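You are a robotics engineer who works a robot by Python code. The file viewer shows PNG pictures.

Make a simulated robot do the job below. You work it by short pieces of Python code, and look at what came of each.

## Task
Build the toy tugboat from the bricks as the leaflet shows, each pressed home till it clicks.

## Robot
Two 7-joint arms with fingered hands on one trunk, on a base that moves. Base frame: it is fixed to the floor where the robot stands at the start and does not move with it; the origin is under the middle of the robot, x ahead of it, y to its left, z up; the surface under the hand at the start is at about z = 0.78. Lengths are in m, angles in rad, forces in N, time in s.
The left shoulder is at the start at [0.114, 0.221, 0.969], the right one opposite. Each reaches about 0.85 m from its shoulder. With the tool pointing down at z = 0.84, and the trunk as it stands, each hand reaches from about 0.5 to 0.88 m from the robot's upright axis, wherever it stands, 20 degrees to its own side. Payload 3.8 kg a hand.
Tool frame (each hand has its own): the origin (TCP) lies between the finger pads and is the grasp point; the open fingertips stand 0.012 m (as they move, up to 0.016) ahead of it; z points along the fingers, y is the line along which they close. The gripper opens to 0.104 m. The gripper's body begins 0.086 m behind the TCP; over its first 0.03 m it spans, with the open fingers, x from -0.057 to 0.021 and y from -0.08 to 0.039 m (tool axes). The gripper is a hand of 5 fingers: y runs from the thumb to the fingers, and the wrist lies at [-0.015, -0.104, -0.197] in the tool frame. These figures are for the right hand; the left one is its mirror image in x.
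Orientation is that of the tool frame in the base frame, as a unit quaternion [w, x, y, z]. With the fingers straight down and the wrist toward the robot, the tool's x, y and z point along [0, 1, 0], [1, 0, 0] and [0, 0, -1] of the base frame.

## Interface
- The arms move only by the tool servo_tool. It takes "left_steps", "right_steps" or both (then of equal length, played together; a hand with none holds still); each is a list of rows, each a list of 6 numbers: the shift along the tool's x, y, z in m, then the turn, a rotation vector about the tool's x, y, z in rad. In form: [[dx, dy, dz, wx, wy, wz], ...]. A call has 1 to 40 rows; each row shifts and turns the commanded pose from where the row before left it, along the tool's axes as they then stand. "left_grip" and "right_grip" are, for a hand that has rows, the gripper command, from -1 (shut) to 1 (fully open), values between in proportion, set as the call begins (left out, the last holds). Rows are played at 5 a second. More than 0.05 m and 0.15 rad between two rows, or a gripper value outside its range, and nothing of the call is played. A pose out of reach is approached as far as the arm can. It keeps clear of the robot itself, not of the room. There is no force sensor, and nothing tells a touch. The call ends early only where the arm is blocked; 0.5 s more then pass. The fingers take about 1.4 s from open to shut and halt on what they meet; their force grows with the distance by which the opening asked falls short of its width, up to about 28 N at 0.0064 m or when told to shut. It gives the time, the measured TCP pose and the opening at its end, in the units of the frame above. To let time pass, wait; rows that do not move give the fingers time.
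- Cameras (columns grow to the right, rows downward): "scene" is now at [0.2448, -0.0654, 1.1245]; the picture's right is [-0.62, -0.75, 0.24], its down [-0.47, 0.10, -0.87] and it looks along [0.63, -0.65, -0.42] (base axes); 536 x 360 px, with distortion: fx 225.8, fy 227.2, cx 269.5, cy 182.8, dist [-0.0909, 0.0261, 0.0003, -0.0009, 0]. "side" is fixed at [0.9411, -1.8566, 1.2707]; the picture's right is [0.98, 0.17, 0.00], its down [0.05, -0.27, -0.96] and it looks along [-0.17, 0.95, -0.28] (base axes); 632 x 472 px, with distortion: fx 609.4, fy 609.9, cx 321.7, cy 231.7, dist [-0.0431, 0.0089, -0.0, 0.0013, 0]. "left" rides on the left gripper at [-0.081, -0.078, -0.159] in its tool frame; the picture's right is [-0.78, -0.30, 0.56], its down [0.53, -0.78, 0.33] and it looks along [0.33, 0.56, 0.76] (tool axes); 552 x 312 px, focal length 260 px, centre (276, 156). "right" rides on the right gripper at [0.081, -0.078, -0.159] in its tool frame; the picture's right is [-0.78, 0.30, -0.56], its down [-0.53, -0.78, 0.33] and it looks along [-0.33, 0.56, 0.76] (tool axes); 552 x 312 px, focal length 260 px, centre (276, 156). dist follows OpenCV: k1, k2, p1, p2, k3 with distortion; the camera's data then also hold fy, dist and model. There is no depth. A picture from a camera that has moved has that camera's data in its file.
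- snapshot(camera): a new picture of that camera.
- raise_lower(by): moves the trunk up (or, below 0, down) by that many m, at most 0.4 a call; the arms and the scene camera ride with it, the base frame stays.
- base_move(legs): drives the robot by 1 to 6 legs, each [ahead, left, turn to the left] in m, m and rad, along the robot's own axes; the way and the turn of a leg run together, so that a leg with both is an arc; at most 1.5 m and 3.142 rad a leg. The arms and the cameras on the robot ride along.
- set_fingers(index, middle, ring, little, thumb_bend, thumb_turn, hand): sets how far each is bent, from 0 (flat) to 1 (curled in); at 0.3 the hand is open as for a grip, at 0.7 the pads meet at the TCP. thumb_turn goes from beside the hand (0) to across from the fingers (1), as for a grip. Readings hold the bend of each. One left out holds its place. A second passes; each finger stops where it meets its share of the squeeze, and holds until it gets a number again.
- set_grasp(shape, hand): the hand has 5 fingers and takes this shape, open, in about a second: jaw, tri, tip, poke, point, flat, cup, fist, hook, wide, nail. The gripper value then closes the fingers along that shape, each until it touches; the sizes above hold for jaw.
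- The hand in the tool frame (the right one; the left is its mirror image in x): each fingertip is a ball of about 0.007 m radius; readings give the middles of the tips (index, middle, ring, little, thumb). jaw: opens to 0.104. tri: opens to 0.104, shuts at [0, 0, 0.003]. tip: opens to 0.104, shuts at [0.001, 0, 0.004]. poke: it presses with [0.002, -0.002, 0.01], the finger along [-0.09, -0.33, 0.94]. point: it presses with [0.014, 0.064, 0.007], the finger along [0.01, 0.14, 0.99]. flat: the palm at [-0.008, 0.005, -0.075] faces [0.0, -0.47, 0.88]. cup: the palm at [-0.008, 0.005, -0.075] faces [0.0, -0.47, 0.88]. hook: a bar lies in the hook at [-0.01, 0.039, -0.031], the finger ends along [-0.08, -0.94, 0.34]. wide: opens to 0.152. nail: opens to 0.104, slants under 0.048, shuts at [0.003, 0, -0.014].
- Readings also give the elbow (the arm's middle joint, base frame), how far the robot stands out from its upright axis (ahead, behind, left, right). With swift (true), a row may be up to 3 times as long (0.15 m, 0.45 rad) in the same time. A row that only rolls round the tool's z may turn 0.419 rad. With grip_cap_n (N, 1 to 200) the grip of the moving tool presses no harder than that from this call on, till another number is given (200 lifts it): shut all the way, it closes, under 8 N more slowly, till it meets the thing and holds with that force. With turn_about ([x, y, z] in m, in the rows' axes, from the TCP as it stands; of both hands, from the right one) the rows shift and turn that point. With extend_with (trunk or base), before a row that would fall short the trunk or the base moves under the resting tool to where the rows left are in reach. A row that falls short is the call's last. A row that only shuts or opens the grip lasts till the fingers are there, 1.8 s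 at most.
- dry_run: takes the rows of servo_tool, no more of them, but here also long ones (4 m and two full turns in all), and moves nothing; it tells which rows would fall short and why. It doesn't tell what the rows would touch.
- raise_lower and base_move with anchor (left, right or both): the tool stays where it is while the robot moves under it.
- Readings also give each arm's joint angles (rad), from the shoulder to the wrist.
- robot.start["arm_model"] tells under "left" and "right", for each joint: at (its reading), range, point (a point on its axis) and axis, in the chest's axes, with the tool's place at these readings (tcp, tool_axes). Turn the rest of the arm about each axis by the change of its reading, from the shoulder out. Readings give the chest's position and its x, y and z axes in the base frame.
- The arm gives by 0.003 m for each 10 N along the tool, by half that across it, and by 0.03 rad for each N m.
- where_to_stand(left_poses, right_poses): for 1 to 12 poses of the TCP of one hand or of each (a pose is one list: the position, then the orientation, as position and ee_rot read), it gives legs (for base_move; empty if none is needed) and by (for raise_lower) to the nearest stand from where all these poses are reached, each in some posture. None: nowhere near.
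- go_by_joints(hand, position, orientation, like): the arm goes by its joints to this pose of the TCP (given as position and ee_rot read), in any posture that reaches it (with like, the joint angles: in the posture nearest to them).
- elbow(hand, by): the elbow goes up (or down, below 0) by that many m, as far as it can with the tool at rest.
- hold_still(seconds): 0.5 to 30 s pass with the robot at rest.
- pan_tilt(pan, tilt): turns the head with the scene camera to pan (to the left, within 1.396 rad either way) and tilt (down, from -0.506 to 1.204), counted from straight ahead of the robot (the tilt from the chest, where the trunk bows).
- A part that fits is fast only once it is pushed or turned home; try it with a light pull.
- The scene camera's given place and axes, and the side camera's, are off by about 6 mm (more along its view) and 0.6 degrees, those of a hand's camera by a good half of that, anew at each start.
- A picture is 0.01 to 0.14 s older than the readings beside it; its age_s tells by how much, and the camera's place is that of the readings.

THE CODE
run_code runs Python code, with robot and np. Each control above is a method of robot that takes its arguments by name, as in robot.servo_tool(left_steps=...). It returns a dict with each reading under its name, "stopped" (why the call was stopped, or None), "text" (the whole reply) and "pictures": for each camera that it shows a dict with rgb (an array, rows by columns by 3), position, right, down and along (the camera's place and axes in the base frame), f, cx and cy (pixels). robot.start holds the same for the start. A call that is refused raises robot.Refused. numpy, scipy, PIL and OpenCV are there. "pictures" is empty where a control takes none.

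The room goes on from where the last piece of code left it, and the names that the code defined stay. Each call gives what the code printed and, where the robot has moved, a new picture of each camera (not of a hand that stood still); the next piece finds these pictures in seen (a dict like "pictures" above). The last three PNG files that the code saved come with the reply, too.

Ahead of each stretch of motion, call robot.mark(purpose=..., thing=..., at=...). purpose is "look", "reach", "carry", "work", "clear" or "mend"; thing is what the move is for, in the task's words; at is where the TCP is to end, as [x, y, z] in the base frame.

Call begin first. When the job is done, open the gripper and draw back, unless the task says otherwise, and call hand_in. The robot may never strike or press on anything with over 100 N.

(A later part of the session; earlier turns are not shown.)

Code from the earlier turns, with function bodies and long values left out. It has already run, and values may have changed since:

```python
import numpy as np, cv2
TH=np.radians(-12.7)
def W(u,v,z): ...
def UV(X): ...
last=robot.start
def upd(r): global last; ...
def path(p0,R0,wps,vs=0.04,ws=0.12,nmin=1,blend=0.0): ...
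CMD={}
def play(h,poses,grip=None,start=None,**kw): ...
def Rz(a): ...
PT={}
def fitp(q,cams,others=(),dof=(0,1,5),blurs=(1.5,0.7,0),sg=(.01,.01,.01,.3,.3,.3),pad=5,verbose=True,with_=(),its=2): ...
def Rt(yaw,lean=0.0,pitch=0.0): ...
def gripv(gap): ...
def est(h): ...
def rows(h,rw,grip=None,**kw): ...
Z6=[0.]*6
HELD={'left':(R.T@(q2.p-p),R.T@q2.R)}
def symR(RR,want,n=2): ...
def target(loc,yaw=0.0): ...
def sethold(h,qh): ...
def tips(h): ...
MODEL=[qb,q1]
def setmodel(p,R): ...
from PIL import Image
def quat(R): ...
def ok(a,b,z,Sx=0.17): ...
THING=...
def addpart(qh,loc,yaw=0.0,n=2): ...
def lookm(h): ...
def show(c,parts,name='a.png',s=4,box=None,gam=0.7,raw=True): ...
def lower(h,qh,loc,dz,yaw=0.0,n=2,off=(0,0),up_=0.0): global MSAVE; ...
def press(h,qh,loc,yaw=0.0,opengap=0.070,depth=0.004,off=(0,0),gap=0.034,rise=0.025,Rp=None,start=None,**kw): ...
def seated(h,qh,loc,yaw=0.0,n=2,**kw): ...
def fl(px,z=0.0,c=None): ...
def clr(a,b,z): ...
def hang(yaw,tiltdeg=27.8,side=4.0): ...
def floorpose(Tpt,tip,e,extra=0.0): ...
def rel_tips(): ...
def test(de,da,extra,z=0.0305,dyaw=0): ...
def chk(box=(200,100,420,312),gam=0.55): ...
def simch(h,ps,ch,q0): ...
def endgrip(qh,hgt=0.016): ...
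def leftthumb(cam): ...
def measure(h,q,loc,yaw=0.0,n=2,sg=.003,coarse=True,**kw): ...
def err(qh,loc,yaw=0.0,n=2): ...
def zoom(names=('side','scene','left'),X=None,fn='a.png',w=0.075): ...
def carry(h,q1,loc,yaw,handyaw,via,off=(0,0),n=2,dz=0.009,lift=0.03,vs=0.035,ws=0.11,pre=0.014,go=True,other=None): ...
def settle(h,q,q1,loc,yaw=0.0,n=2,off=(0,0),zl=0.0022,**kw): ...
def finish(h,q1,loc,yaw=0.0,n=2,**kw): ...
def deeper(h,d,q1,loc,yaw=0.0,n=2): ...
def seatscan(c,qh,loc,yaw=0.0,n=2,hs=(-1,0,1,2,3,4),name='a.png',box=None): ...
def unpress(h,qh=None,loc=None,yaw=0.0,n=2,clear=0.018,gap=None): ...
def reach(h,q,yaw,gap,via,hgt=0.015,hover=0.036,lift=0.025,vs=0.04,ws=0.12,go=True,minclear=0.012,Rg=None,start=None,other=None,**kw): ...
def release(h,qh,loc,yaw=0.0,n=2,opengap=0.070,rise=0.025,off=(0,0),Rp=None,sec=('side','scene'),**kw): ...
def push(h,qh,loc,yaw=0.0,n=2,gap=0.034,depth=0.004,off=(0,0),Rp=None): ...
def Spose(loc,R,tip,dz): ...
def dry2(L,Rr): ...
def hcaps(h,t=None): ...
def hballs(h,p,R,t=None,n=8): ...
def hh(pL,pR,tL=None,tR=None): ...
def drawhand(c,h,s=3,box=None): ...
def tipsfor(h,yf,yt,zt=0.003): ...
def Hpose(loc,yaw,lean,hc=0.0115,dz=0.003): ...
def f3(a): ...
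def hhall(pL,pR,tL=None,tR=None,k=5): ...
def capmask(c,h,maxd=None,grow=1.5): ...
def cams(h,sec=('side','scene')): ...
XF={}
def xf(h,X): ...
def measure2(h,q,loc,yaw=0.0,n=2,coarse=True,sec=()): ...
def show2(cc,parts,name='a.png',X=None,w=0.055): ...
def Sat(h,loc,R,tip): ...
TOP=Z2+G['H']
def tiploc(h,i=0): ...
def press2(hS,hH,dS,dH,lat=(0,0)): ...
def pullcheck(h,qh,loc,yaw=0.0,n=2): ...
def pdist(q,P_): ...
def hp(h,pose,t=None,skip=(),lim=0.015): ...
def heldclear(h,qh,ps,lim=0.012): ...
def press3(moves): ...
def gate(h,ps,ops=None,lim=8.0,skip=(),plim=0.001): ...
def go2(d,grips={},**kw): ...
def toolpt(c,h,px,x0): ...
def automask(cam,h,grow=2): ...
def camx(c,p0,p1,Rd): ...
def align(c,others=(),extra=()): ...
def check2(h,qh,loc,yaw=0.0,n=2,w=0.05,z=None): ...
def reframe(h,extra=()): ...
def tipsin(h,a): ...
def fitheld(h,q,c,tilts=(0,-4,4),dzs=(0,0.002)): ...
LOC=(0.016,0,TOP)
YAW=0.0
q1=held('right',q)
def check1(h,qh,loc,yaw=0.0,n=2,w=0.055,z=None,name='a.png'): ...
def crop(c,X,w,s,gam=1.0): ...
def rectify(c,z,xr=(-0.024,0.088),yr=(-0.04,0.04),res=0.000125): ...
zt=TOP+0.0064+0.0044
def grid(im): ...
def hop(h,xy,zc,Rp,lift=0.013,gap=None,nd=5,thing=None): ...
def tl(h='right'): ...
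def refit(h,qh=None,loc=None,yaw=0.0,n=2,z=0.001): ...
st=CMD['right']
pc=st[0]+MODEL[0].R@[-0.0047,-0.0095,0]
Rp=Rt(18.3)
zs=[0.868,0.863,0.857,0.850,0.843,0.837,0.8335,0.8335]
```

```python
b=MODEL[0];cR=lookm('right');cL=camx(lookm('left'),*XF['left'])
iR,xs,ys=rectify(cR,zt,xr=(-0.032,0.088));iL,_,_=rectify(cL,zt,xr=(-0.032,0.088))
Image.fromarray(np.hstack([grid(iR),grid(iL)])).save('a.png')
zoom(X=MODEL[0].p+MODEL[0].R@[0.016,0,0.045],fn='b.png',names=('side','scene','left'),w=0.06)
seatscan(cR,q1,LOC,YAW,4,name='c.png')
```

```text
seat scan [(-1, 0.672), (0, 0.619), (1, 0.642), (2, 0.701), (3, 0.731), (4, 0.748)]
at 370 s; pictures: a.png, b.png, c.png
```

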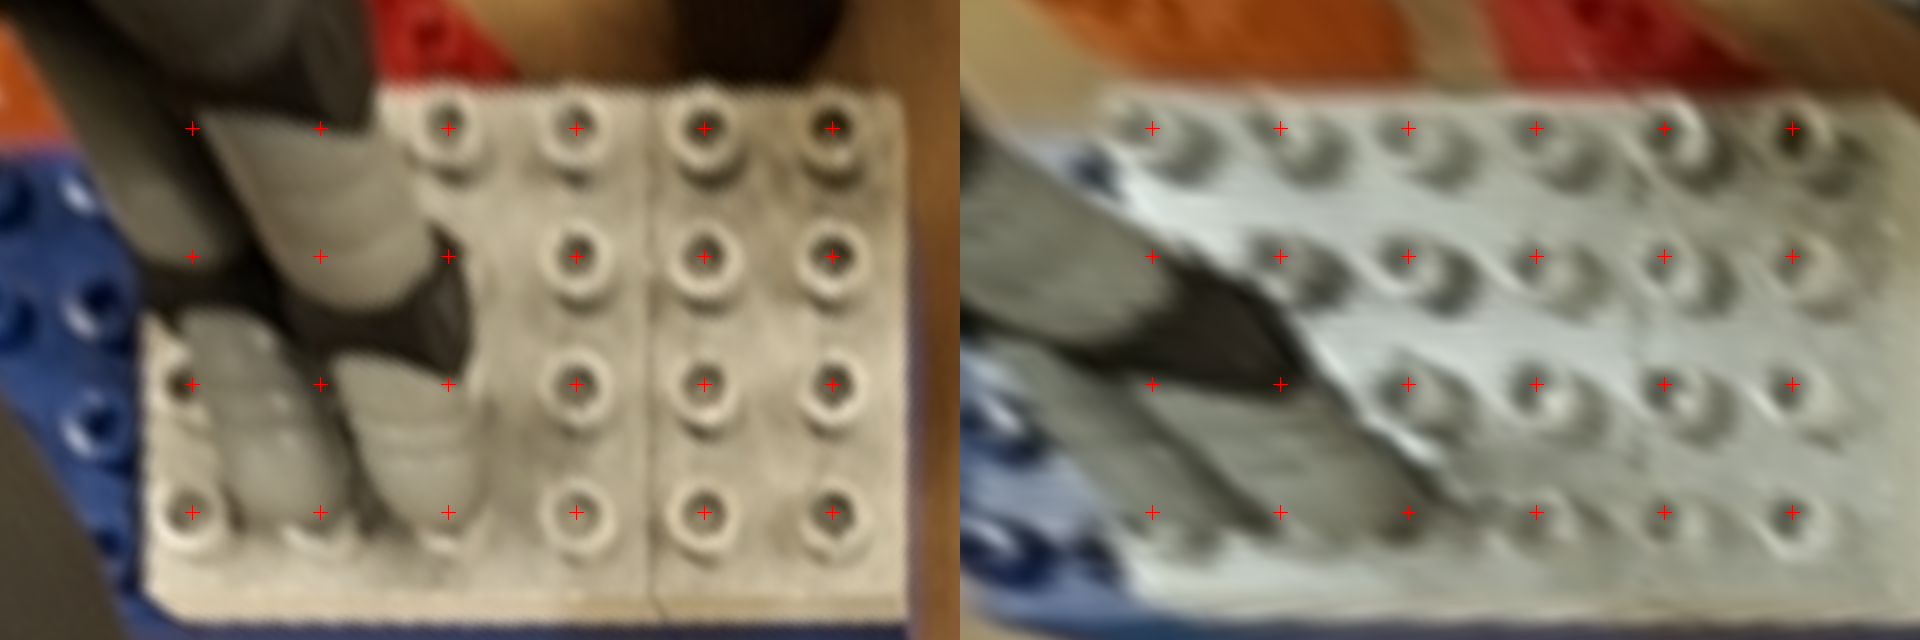

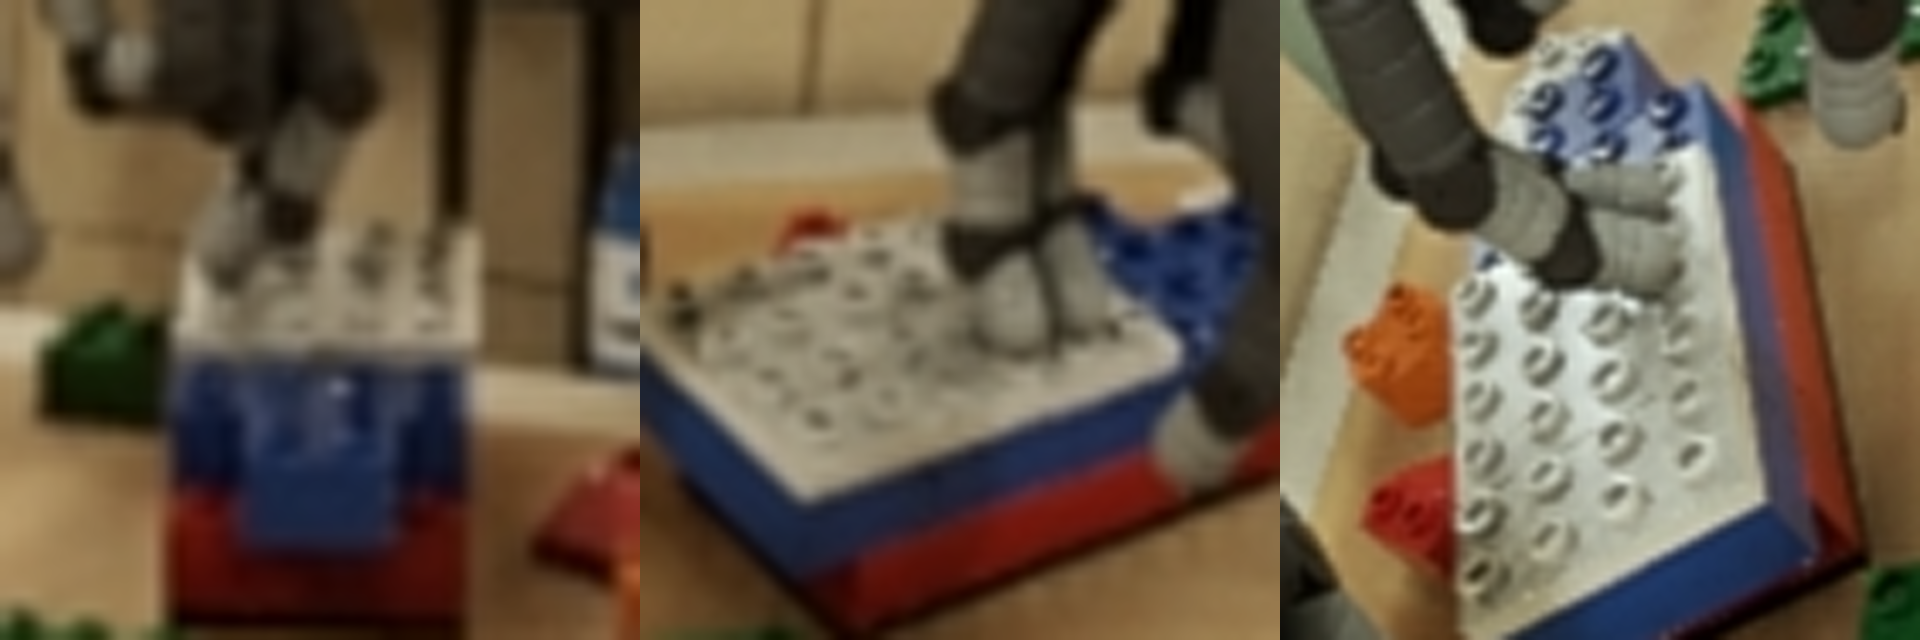

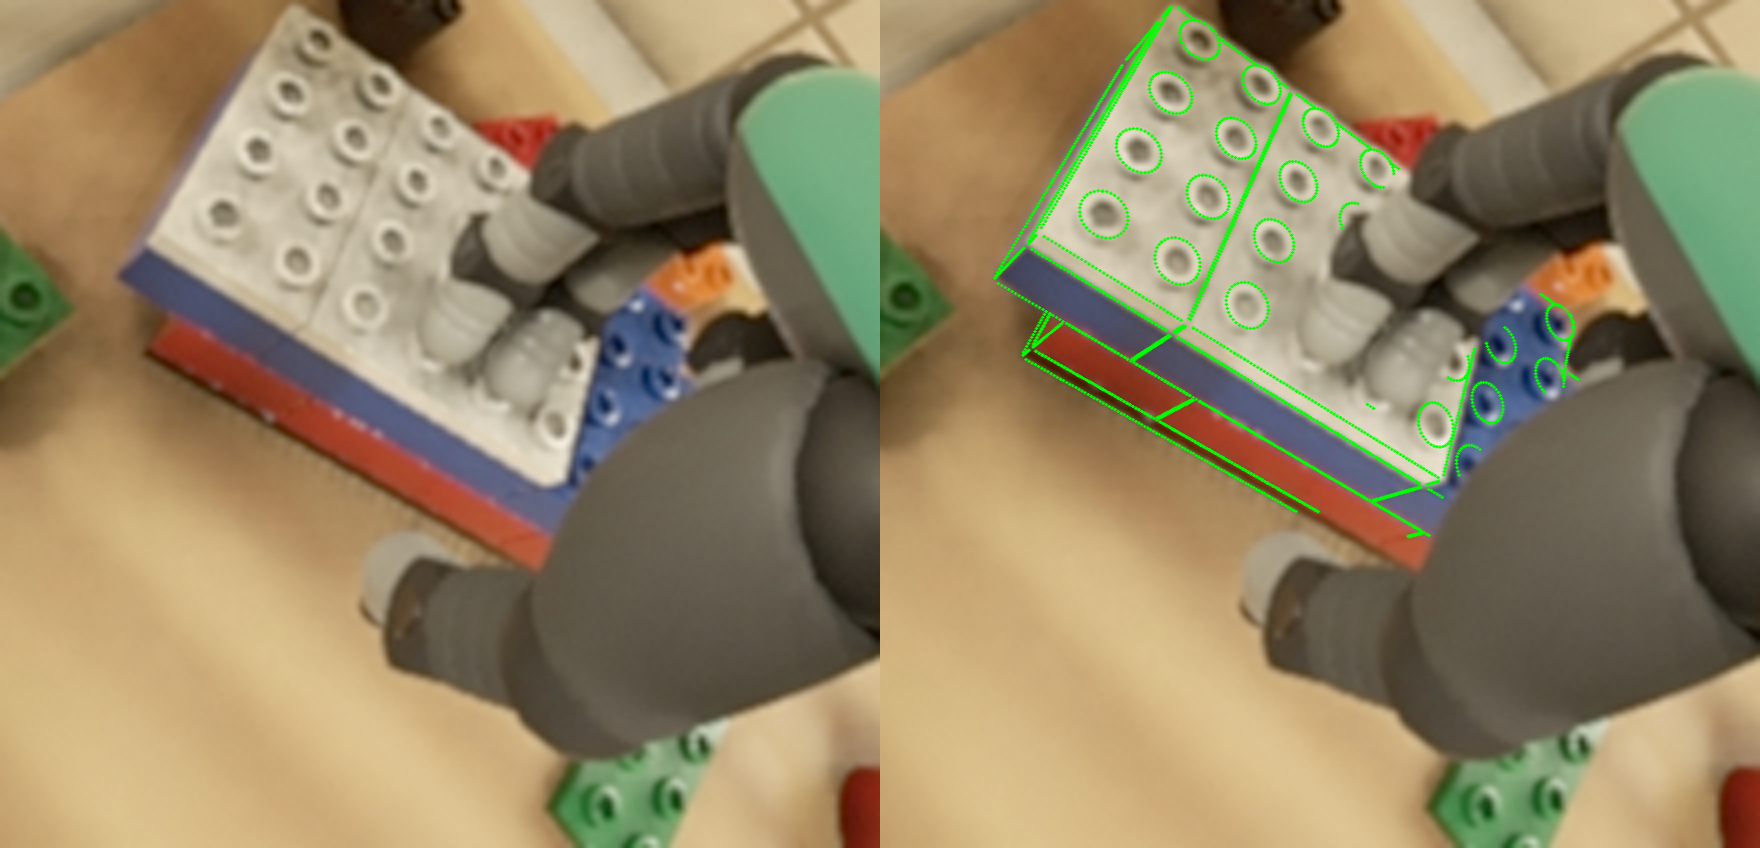

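```python
addpart(q1,LOC,YAW,4);setmodel(np.r_[MODEL[0].p[:2],0.7885],Rz(MODEL[0].yaw))
print([ (k,UV(v.p),round(np.degrees(v.yaw-TH),1)) for k,v in PT.items() if k in('green','green2','g2')], list(PT))
st=CMD['right'];z1=est('right')[0][2];p0=st[0][:2]
pc=(MODEL[0].p+MODEL[0].R@[0.0,0.0055,0])[:2]
robot.mark(purpose='clear',thing='tugboat',at=[float(p0[0]),float(p0[1]),float(z1+0.015)])
play('right',[(np.r_[p0,z],st[1]) for z in (z1-0.009,z1-0.002,z1+0.005,z1+0.014)],start=st)
c=refit('right');seatscan(c,MODEL[-1],LOC,YAW,4) if False else show(c,MODEL);tl()
```

```text
[('green2', array([ 0.7434, -0.0516,  0.787 ]), np.float64(-0.1))] ['blueA', 'blueB', 'blueC', 'blueD', 'yel4', 'yel2', 'lblue', 'green2', 'blue2', 'redA', 'redB', 'redC', 'redD', 'slope', 'orange', 'rround', 'bround', 'bplate', 'whiteA', 'whiteB', 'white4', 'gplate', 'base']
right at [ 0.7714 -0.1328  0.8697] err mm [2.2 1.9 2.5] deg [-0.21 -0.14  0.15] gap 0.0348 t 371.2
base uv [ 0.8197 -0.136   0.7885] yaw 108.20 | moved mm [-0.63 -0.96  0.  ] deg [ 0.    0.   -0.06] | sd [0.02 0.02 0.02] cost [0.55]
0 [27.1 24.5 76. ]
1 [ 8.3 22.8 75.7]
4 [16.7 73.2 77.9]
at 371 s; pictures: scene, right, side, a.png
```

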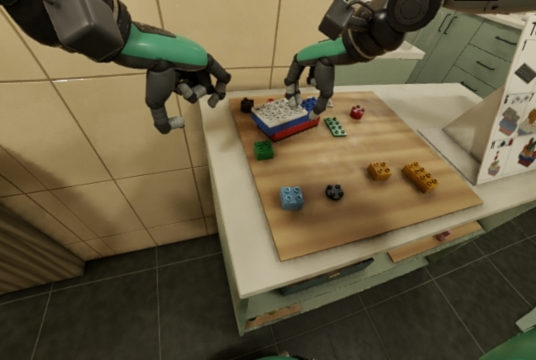

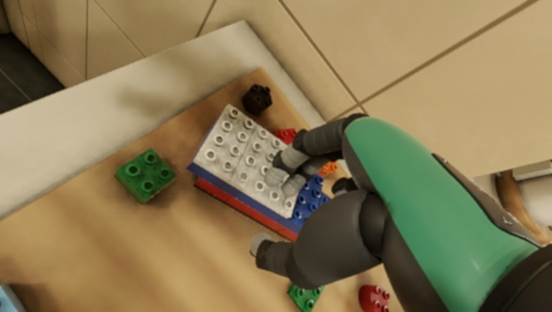

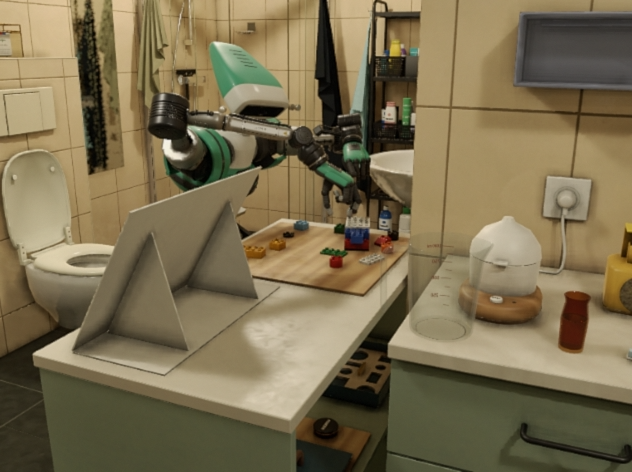

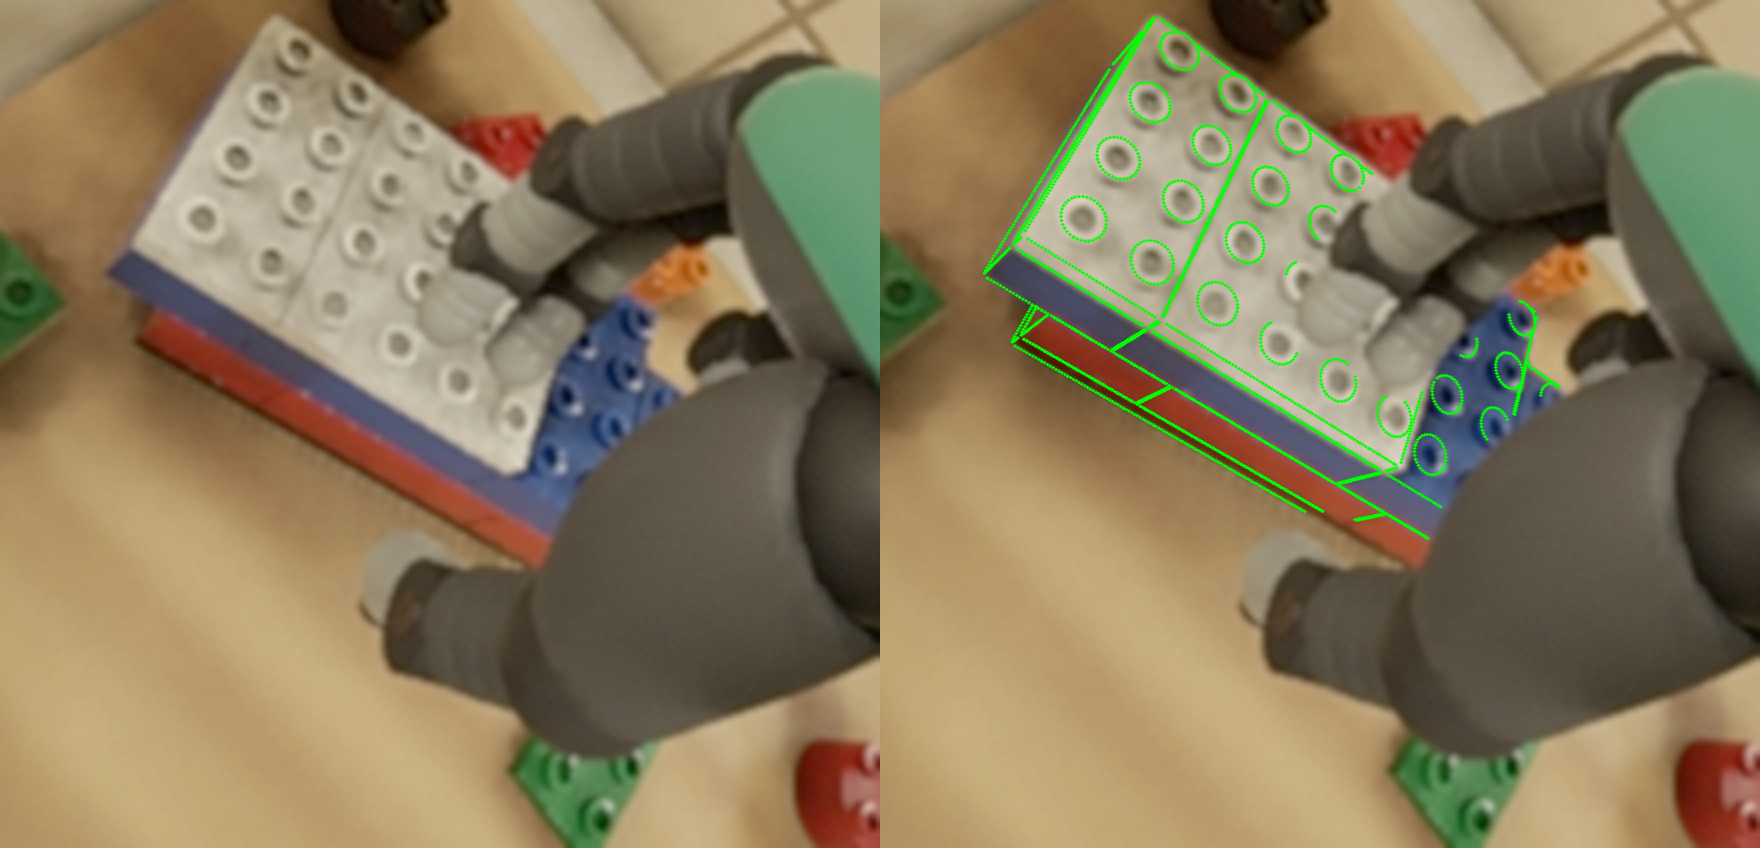

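```python
st=CMD['right'];b=MODEL[0];Rp=Rt(18.2)
off=est('right')[0]-st[0];off[2]=0
def ML(x,y,z): return b.p+b.R@np.array([x,y,z])
pA=ML(0.002,0.005,0.078)-off*0.7;pB=ML(0.002,0.005,0.040)-off*0.7
d=W(0.794,-0.140,0)-W(*UV(b.p)[:2],0);gapm=b.R@[0,0.0055,0]
pC=pB+gapm+d
robot.mark(purpose='mend',thing='tugboat',at=[float(x) for x in pC])
ps=path(*st,[(pA+[0,0,0.004],Rp),(pB+[0,0,0.012],Rp),(pB,Rp)],vs=0.014)
ps+=[(pB+(pC-pB)*f,Rp) for f in (0.12,0.35,0.62,0.87,1.0)]
print(len(ps),[np.round(b.R.T@(p-b.p)*1e3,0) for p,_ in ps])
```

```text
13 [array([14., 38., 80.]), array([ 8., 23., 81.]), array([ 4., 10., 82.]), array([ 2.,  4., 82.]), array([ 2.,  4., 73.]), array([ 2.,  4., 55.]), array([ 2.,  4., 45.]), array([ 2.,  4., 40.]), array([ 2.,  8., 40.]), array([ 3., 15., 40.]), array([ 4., 24., 40.]), array([ 5., 32., 40.]), array([ 6., 36., 40.])]
at 371 s; pictures: none, as the robot has not moved
```

```python
back=b.R@[0,-0.005,0]
ps2=ps+[(pC+back*0.6+[0,0,0.004],Rp),(pC+back+[0,0,0.02],Rp),(pC+back+[0,0,0.04],Rp)]
play('right',ps2,gripv(0.085),start=st)
setmodel(np.r_[(b.p+d)[:2],0.7885],Rz(b.yaw));c=refit('right');show(c,MODEL)
```

```text
right at [ 0.7889 -0.1378  0.871 ] err mm [0.1 2.  2.5] deg [-0.21 -0.14  0.25] gap 0.0865 t 374.8
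base uv [ 0.7965 -0.14    0.7885] yaw 108.65 | moved mm [ 2.53 -0.05  0.  ] deg [0.   0.   0.44] | sd [0.01 0.01 0.02] cost [0.77]
at 375 s; pictures: scene, right, side, a.png
```

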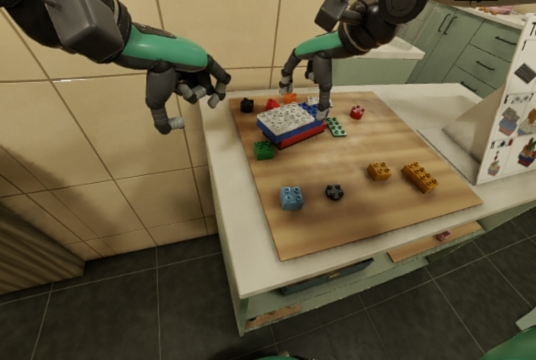

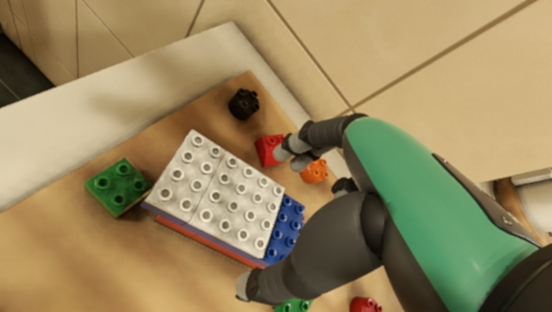

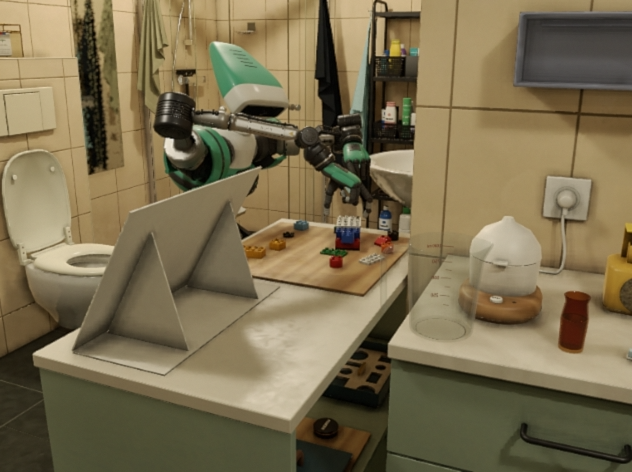

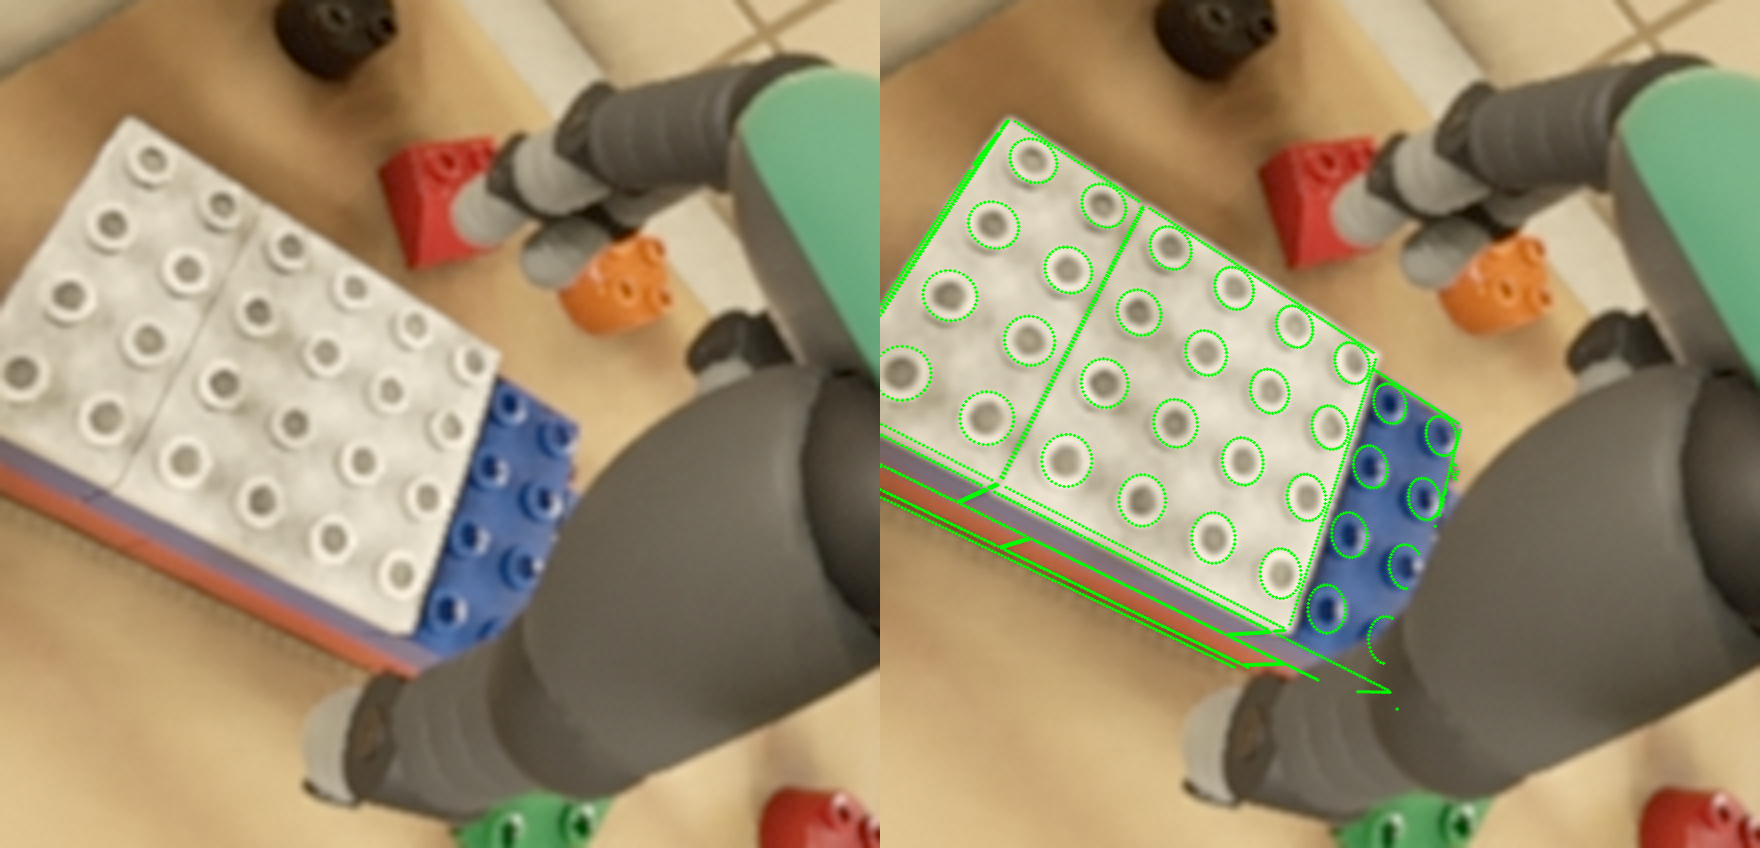

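```python
q=PT['whiteB'];print(UV(q.p),np.degrees(q.yaw-TH))
robot.mark(purpose='reach',thing=THING['whiteB'],at=[float(q.p[0]),float(q.p[1]),0.783])
r=upd(robot.set_grasp(shape='nail',hand='right'));print(last['right_fingertips'],last['left_fingertips'])
Rg=Rt(-19.2)
c=reach('right',q,-19.2,0.042,[(W(0.85,-0.205,0.868),Rt(-4))],hgt=-0.003,hover=0.030,lift=0,Rg=Rg)
print(last['right_fingertips'])
```

```text
[ 0.9006 -0.2521  0.787 ] 70.83580397745983
[[0.0001, 0.0555, 0.0029], [-0.0092, -0.0033, -0.0449], [-0.0252, -0.0077, -0.0551], [-0.0366, -0.0082, -0.0626], [0.0002, -0.0599, 0.0008]] [[-0.0008, 0.0283, -0.0133], [0.009, -0.0031, -0.048], [0.0243, -0.0068, -0.0569], [0.0355, -0.0095, -0.0621], [0.0, -0.0293, -0.0138]]
rows 8 ikerr 0.0001 clear [0.192 0.214] elbow [ 0.503 -0.296  1.114] minz 1.114 [-0.48  2.49  0.43  1.46  1.66 -0.64  1.05]
right [ 0.9008 -0.2526  0.8152] t 378.6 elbow [ 0.4907 -0.3182  1.0992] nail [0.64, 0.93, 0.95, 0.96, 0.42, 1.0]
whiteB uv [ 0.899  -0.2544  0.787 ] yaw 70.72 | moved mm [-1.64 -2.3   0.  ] deg [ 0.    0.   -0.11] | sd [0.02 0.02 0.05] cost [0.82]
[[0.0023, 0.0275, -0.0143], [-0.0099, -0.0036, -0.047], [-0.0252, -0.0077, -0.0551], [-0.0366, -0.0082, -0.0626], [0.0016, -0.0295, -0.0149]]
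at 379 s; pictures: scene, right, side, a.png
```

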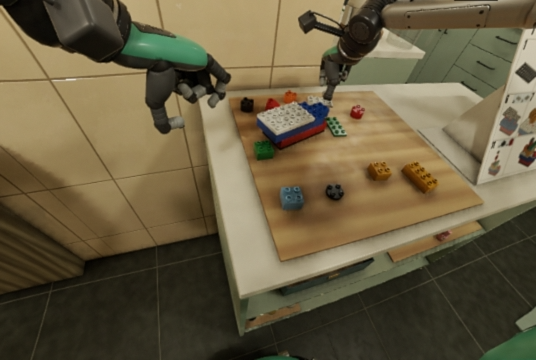

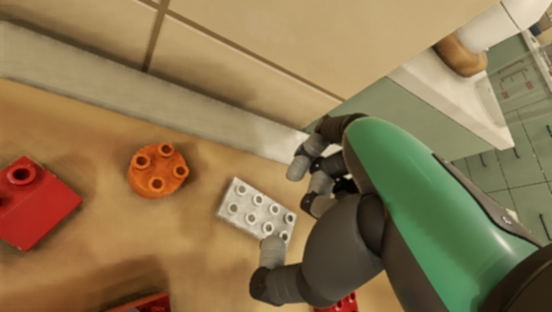

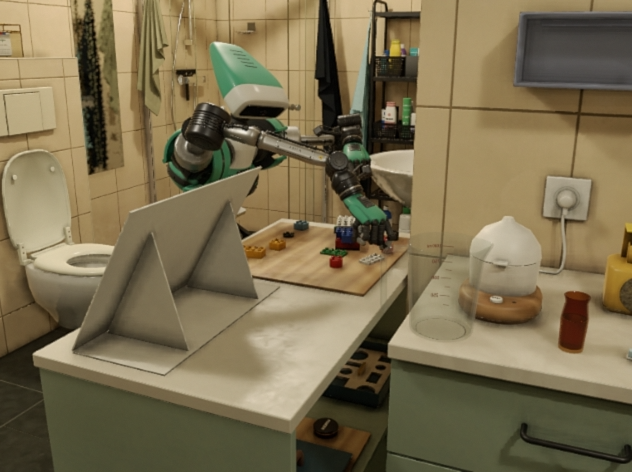

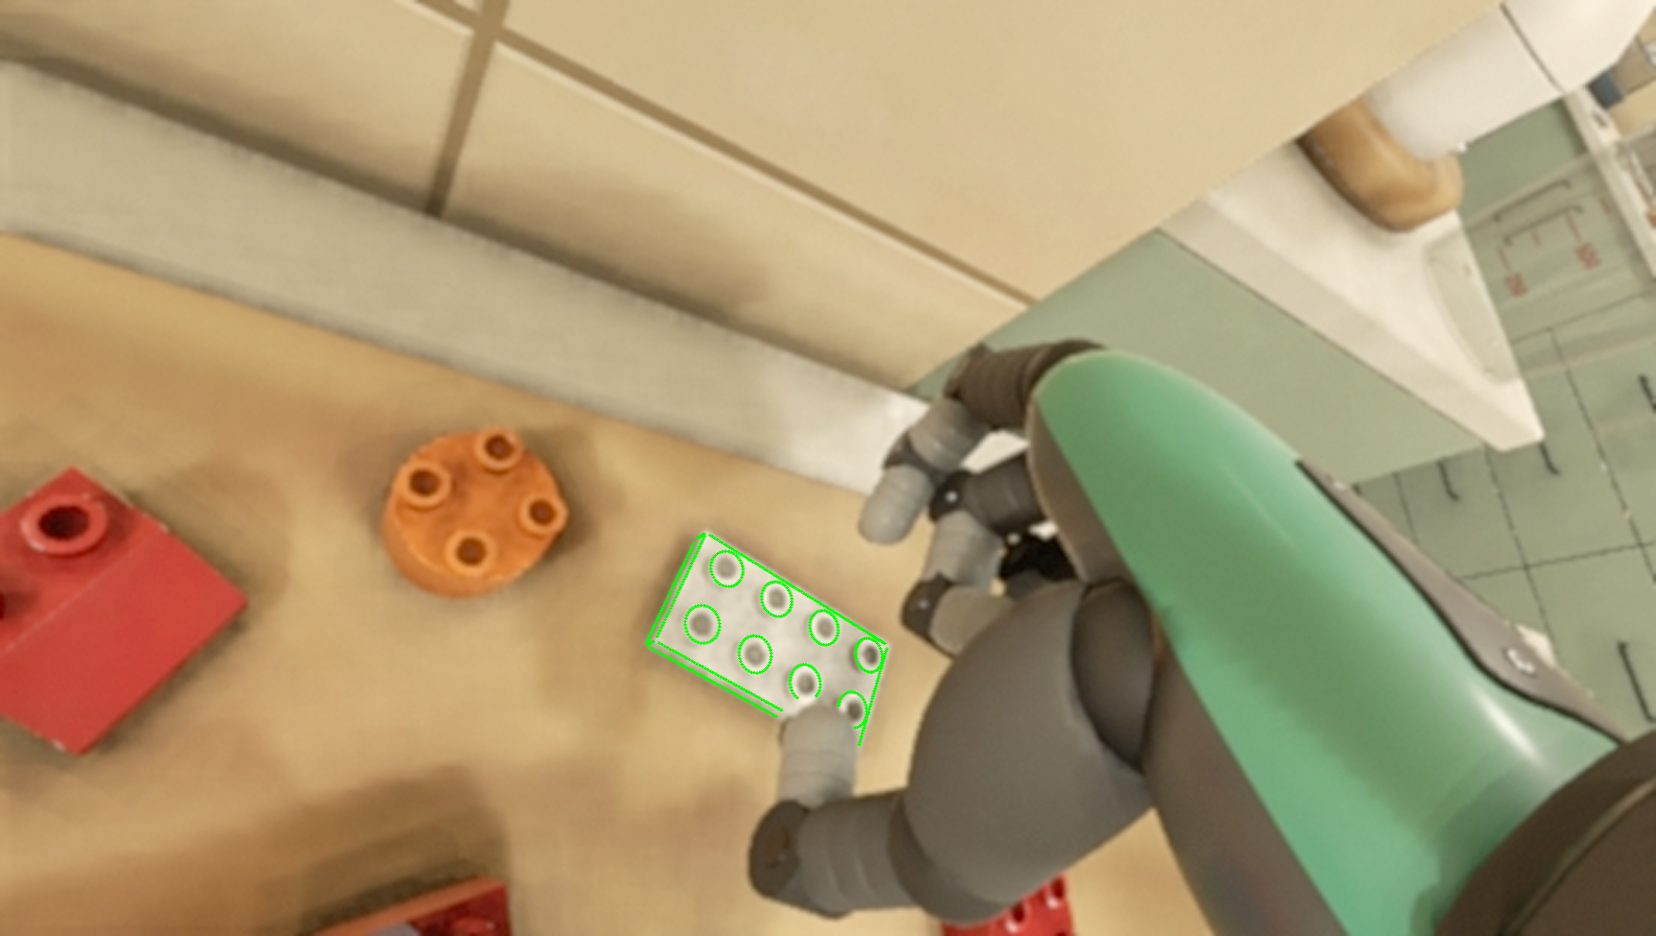

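```python
Rg=Rt(np.degrees(q.yaw-TH)-90);st=est('right')
pg=q.p+Rg@[-0.008,0.001,0];pg[2]=0.7805
play('right',[(np.r_[pg[:2],z],Rg) for z in (0.806,0.796,0.788,0.783,0.7805)],start=st)
c=lookm('right');fitp(q,c,blurs=(1,0));p,R=est('right');print('in tool',np.round(R.T@(q.p-p)*1e3,1),last['right_fingertips']);show(c,[q])
```

```text
right at [ 0.9002 -0.2622  0.7806] err mm [2.9 0.  0.1] deg [-0.58 -0.21 -0.38] gap 0.0428 t 380.1
whiteB uv [ 0.8995 -0.2545  0.787 ] yaw 70.69 | moved mm [ 0.46 -0.07  0.  ] deg [ 0.    0.   -0.04] | sd [0.02 0.02 0.04] cost [0.72]
in tool [ 8.4 -2.7 -7.1] [[0.0023, 0.0275, -0.0143], [-0.0099, -0.0036, -0.047], [-0.0252, -0.0077, -0.0551], [-0.0366, -0.0082, -0.0626], [0.0007, -0.0282, -0.0151]]
at 380 s; pictures: scene, right, side, a.png
```

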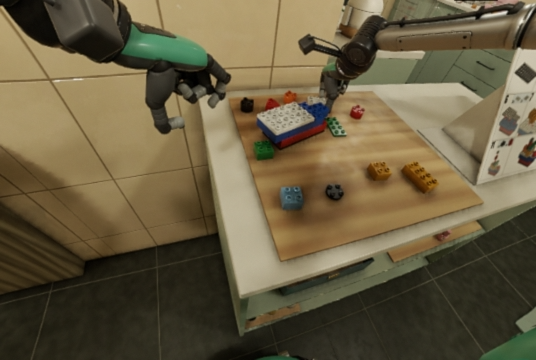

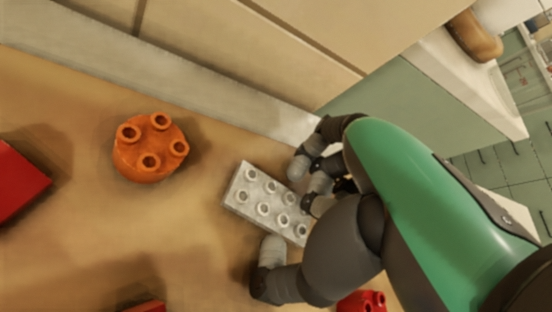

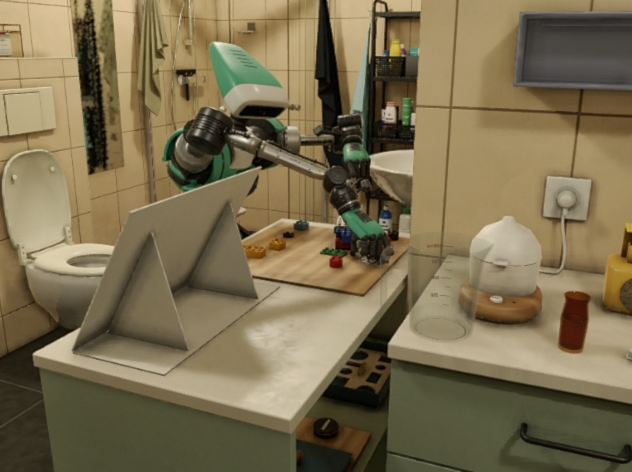

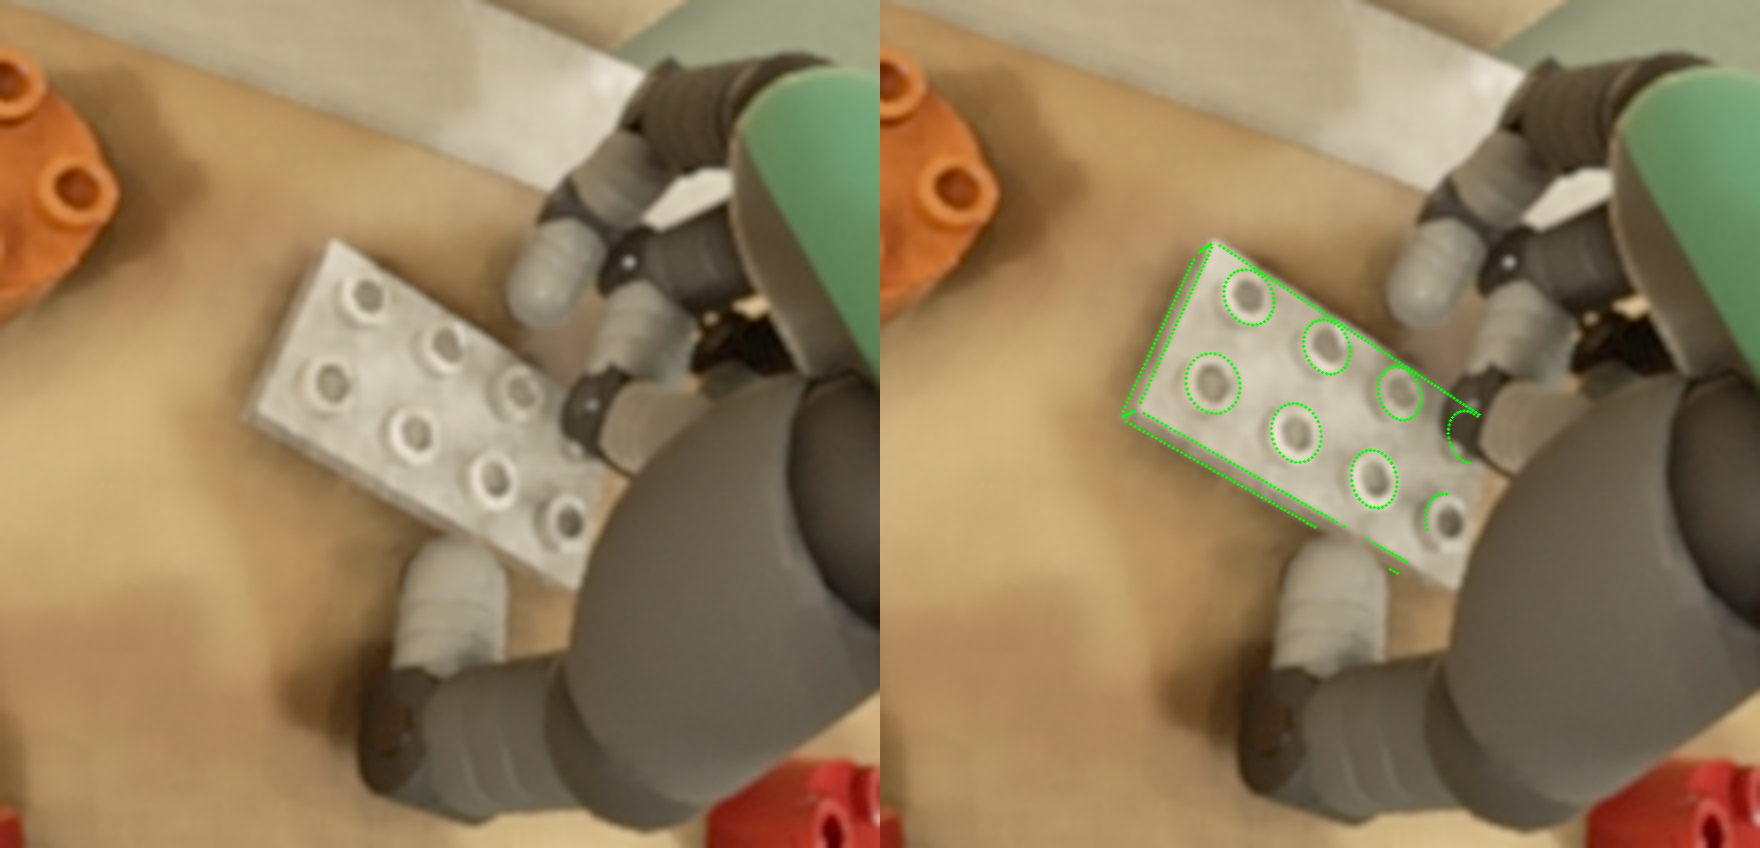

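```python
rows('right',[[0,-0.0015,0.0028,0,0,0],Z6]);print(UV(est('right')[0]),last['right_fingertips'])
rows('right',[Z6]*4,-1,grip_cap_n=5);print(UV(est('right')[0]),last['right_finger_gap'],last['right_fingertips'])
c=lookm('right');q1=q.copy();fitp(q1,c,dof=(0,1,3,4,5),blurs=(2,1,0));sethold('right',q1);print('held',np.round(HELD['right'][0]*1e3,1));show(c,[q1])
```

```text
right at [ 0.9008 -0.2613  0.7802] gap 0.0432 t 380.8
[ 0.8982 -0.2624  0.7805] [[0.0011, 0.0296, -0.0142], [-0.0099, -0.0036, -0.047], [-0.0252, -0.0077, -0.0551], [-0.0366, -0.0082, -0.0626], [0.0013, -0.0293, -0.0154]]
right at [ 0.8978 -0.2595  0.7807] gap 0.0292 t 382.2
[ 0.8968 -0.2603  0.7798] 0.0292 [[0.0033, 0.0188, -0.0161], [-0.009, -0.0042, -0.0486], [-0.0241, -0.0069, -0.0563], [-0.0362, -0.008, -0.0633], [0.0023, -0.0231, -0.0164]]
whiteB uv [ 0.8968 -0.2548  0.787 ] yaw 69.71 | moved mm [-2.62 -0.35  0.  ] deg [-0.06  5.87 -1.08] | sd [0.05 0.05 0.23 0.27 0.17] cost [1.07]
held [ 5.2 -1.8 -7.2]
at 382 s; pictures: scene, right, side, a.png
```

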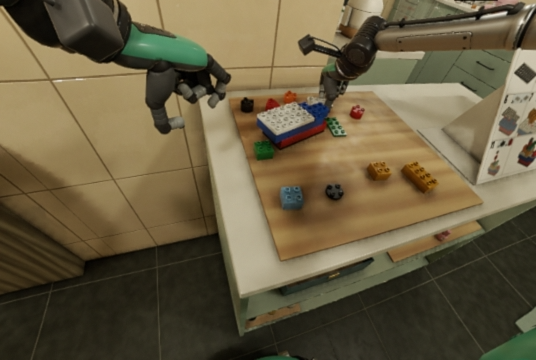

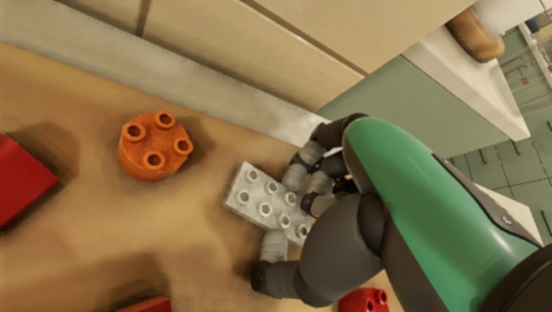

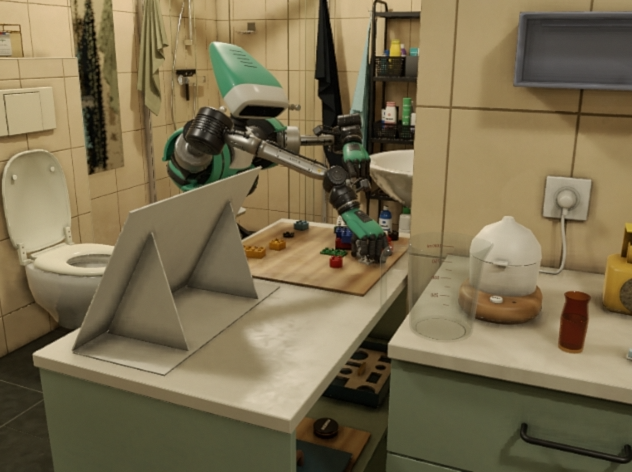

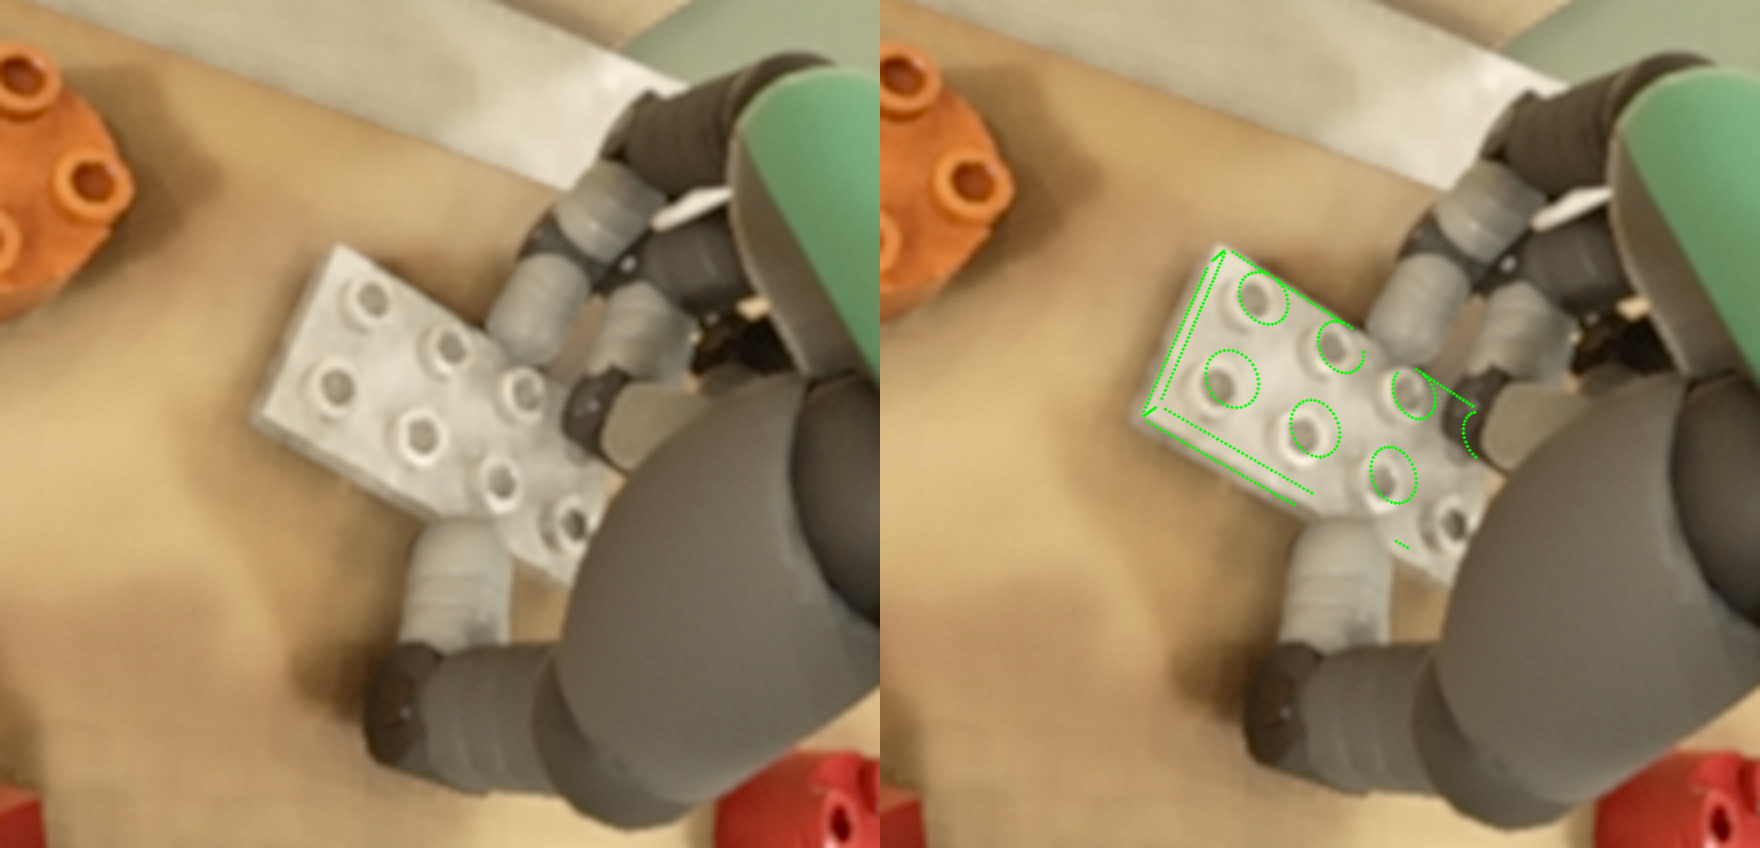

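```python
q1=q.copy();fitp(q1,c,dof=(0,1,5),blurs=(3,2,1,0));sethold('right',q1);print('held',np.round(HELD['right'][0]*1e3,1))
LOC=(-0.048,0,TOP);YAW=0.0
robot.mark(purpose='carry',thing=THING['whiteB'],at=[float(x) for x in target(LOC)[0]])
rows('right',[[0,0,-0.008,0,0,0]]*3);print(last['right_finger_gap'],last['right_fingertips'])
c=lookm('right');q1=fitheld('right',q,c);show(c,[q1])
```

```text
whiteB uv [ 0.8968 -0.2527  0.787 ] yaw 70.99 | moved mm [-2.68  1.74  0.  ] deg [0.   0.   0.31] | sd [0.02 0.02 0.06] cost [0.77]
held [ 7.2 -2.6 -7.2]
right at [ 0.8971 -0.26    0.8003] gap 0.0268 t 383.4
0.0268 [[0.0022, 0.0201, -0.0137], [-0.0088, -0.0035, -0.0567], [-0.0255, -0.0058, -0.0629], [-0.0374, -0.0052, -0.0688], [0.0022, -0.0218, -0.0149]]
cost 0.63 in tool [ 7.9 -1.7 -7. ] up [0.7 5. ] z 0.8053
at 383 s; pictures: scene, right, side, a.png
```

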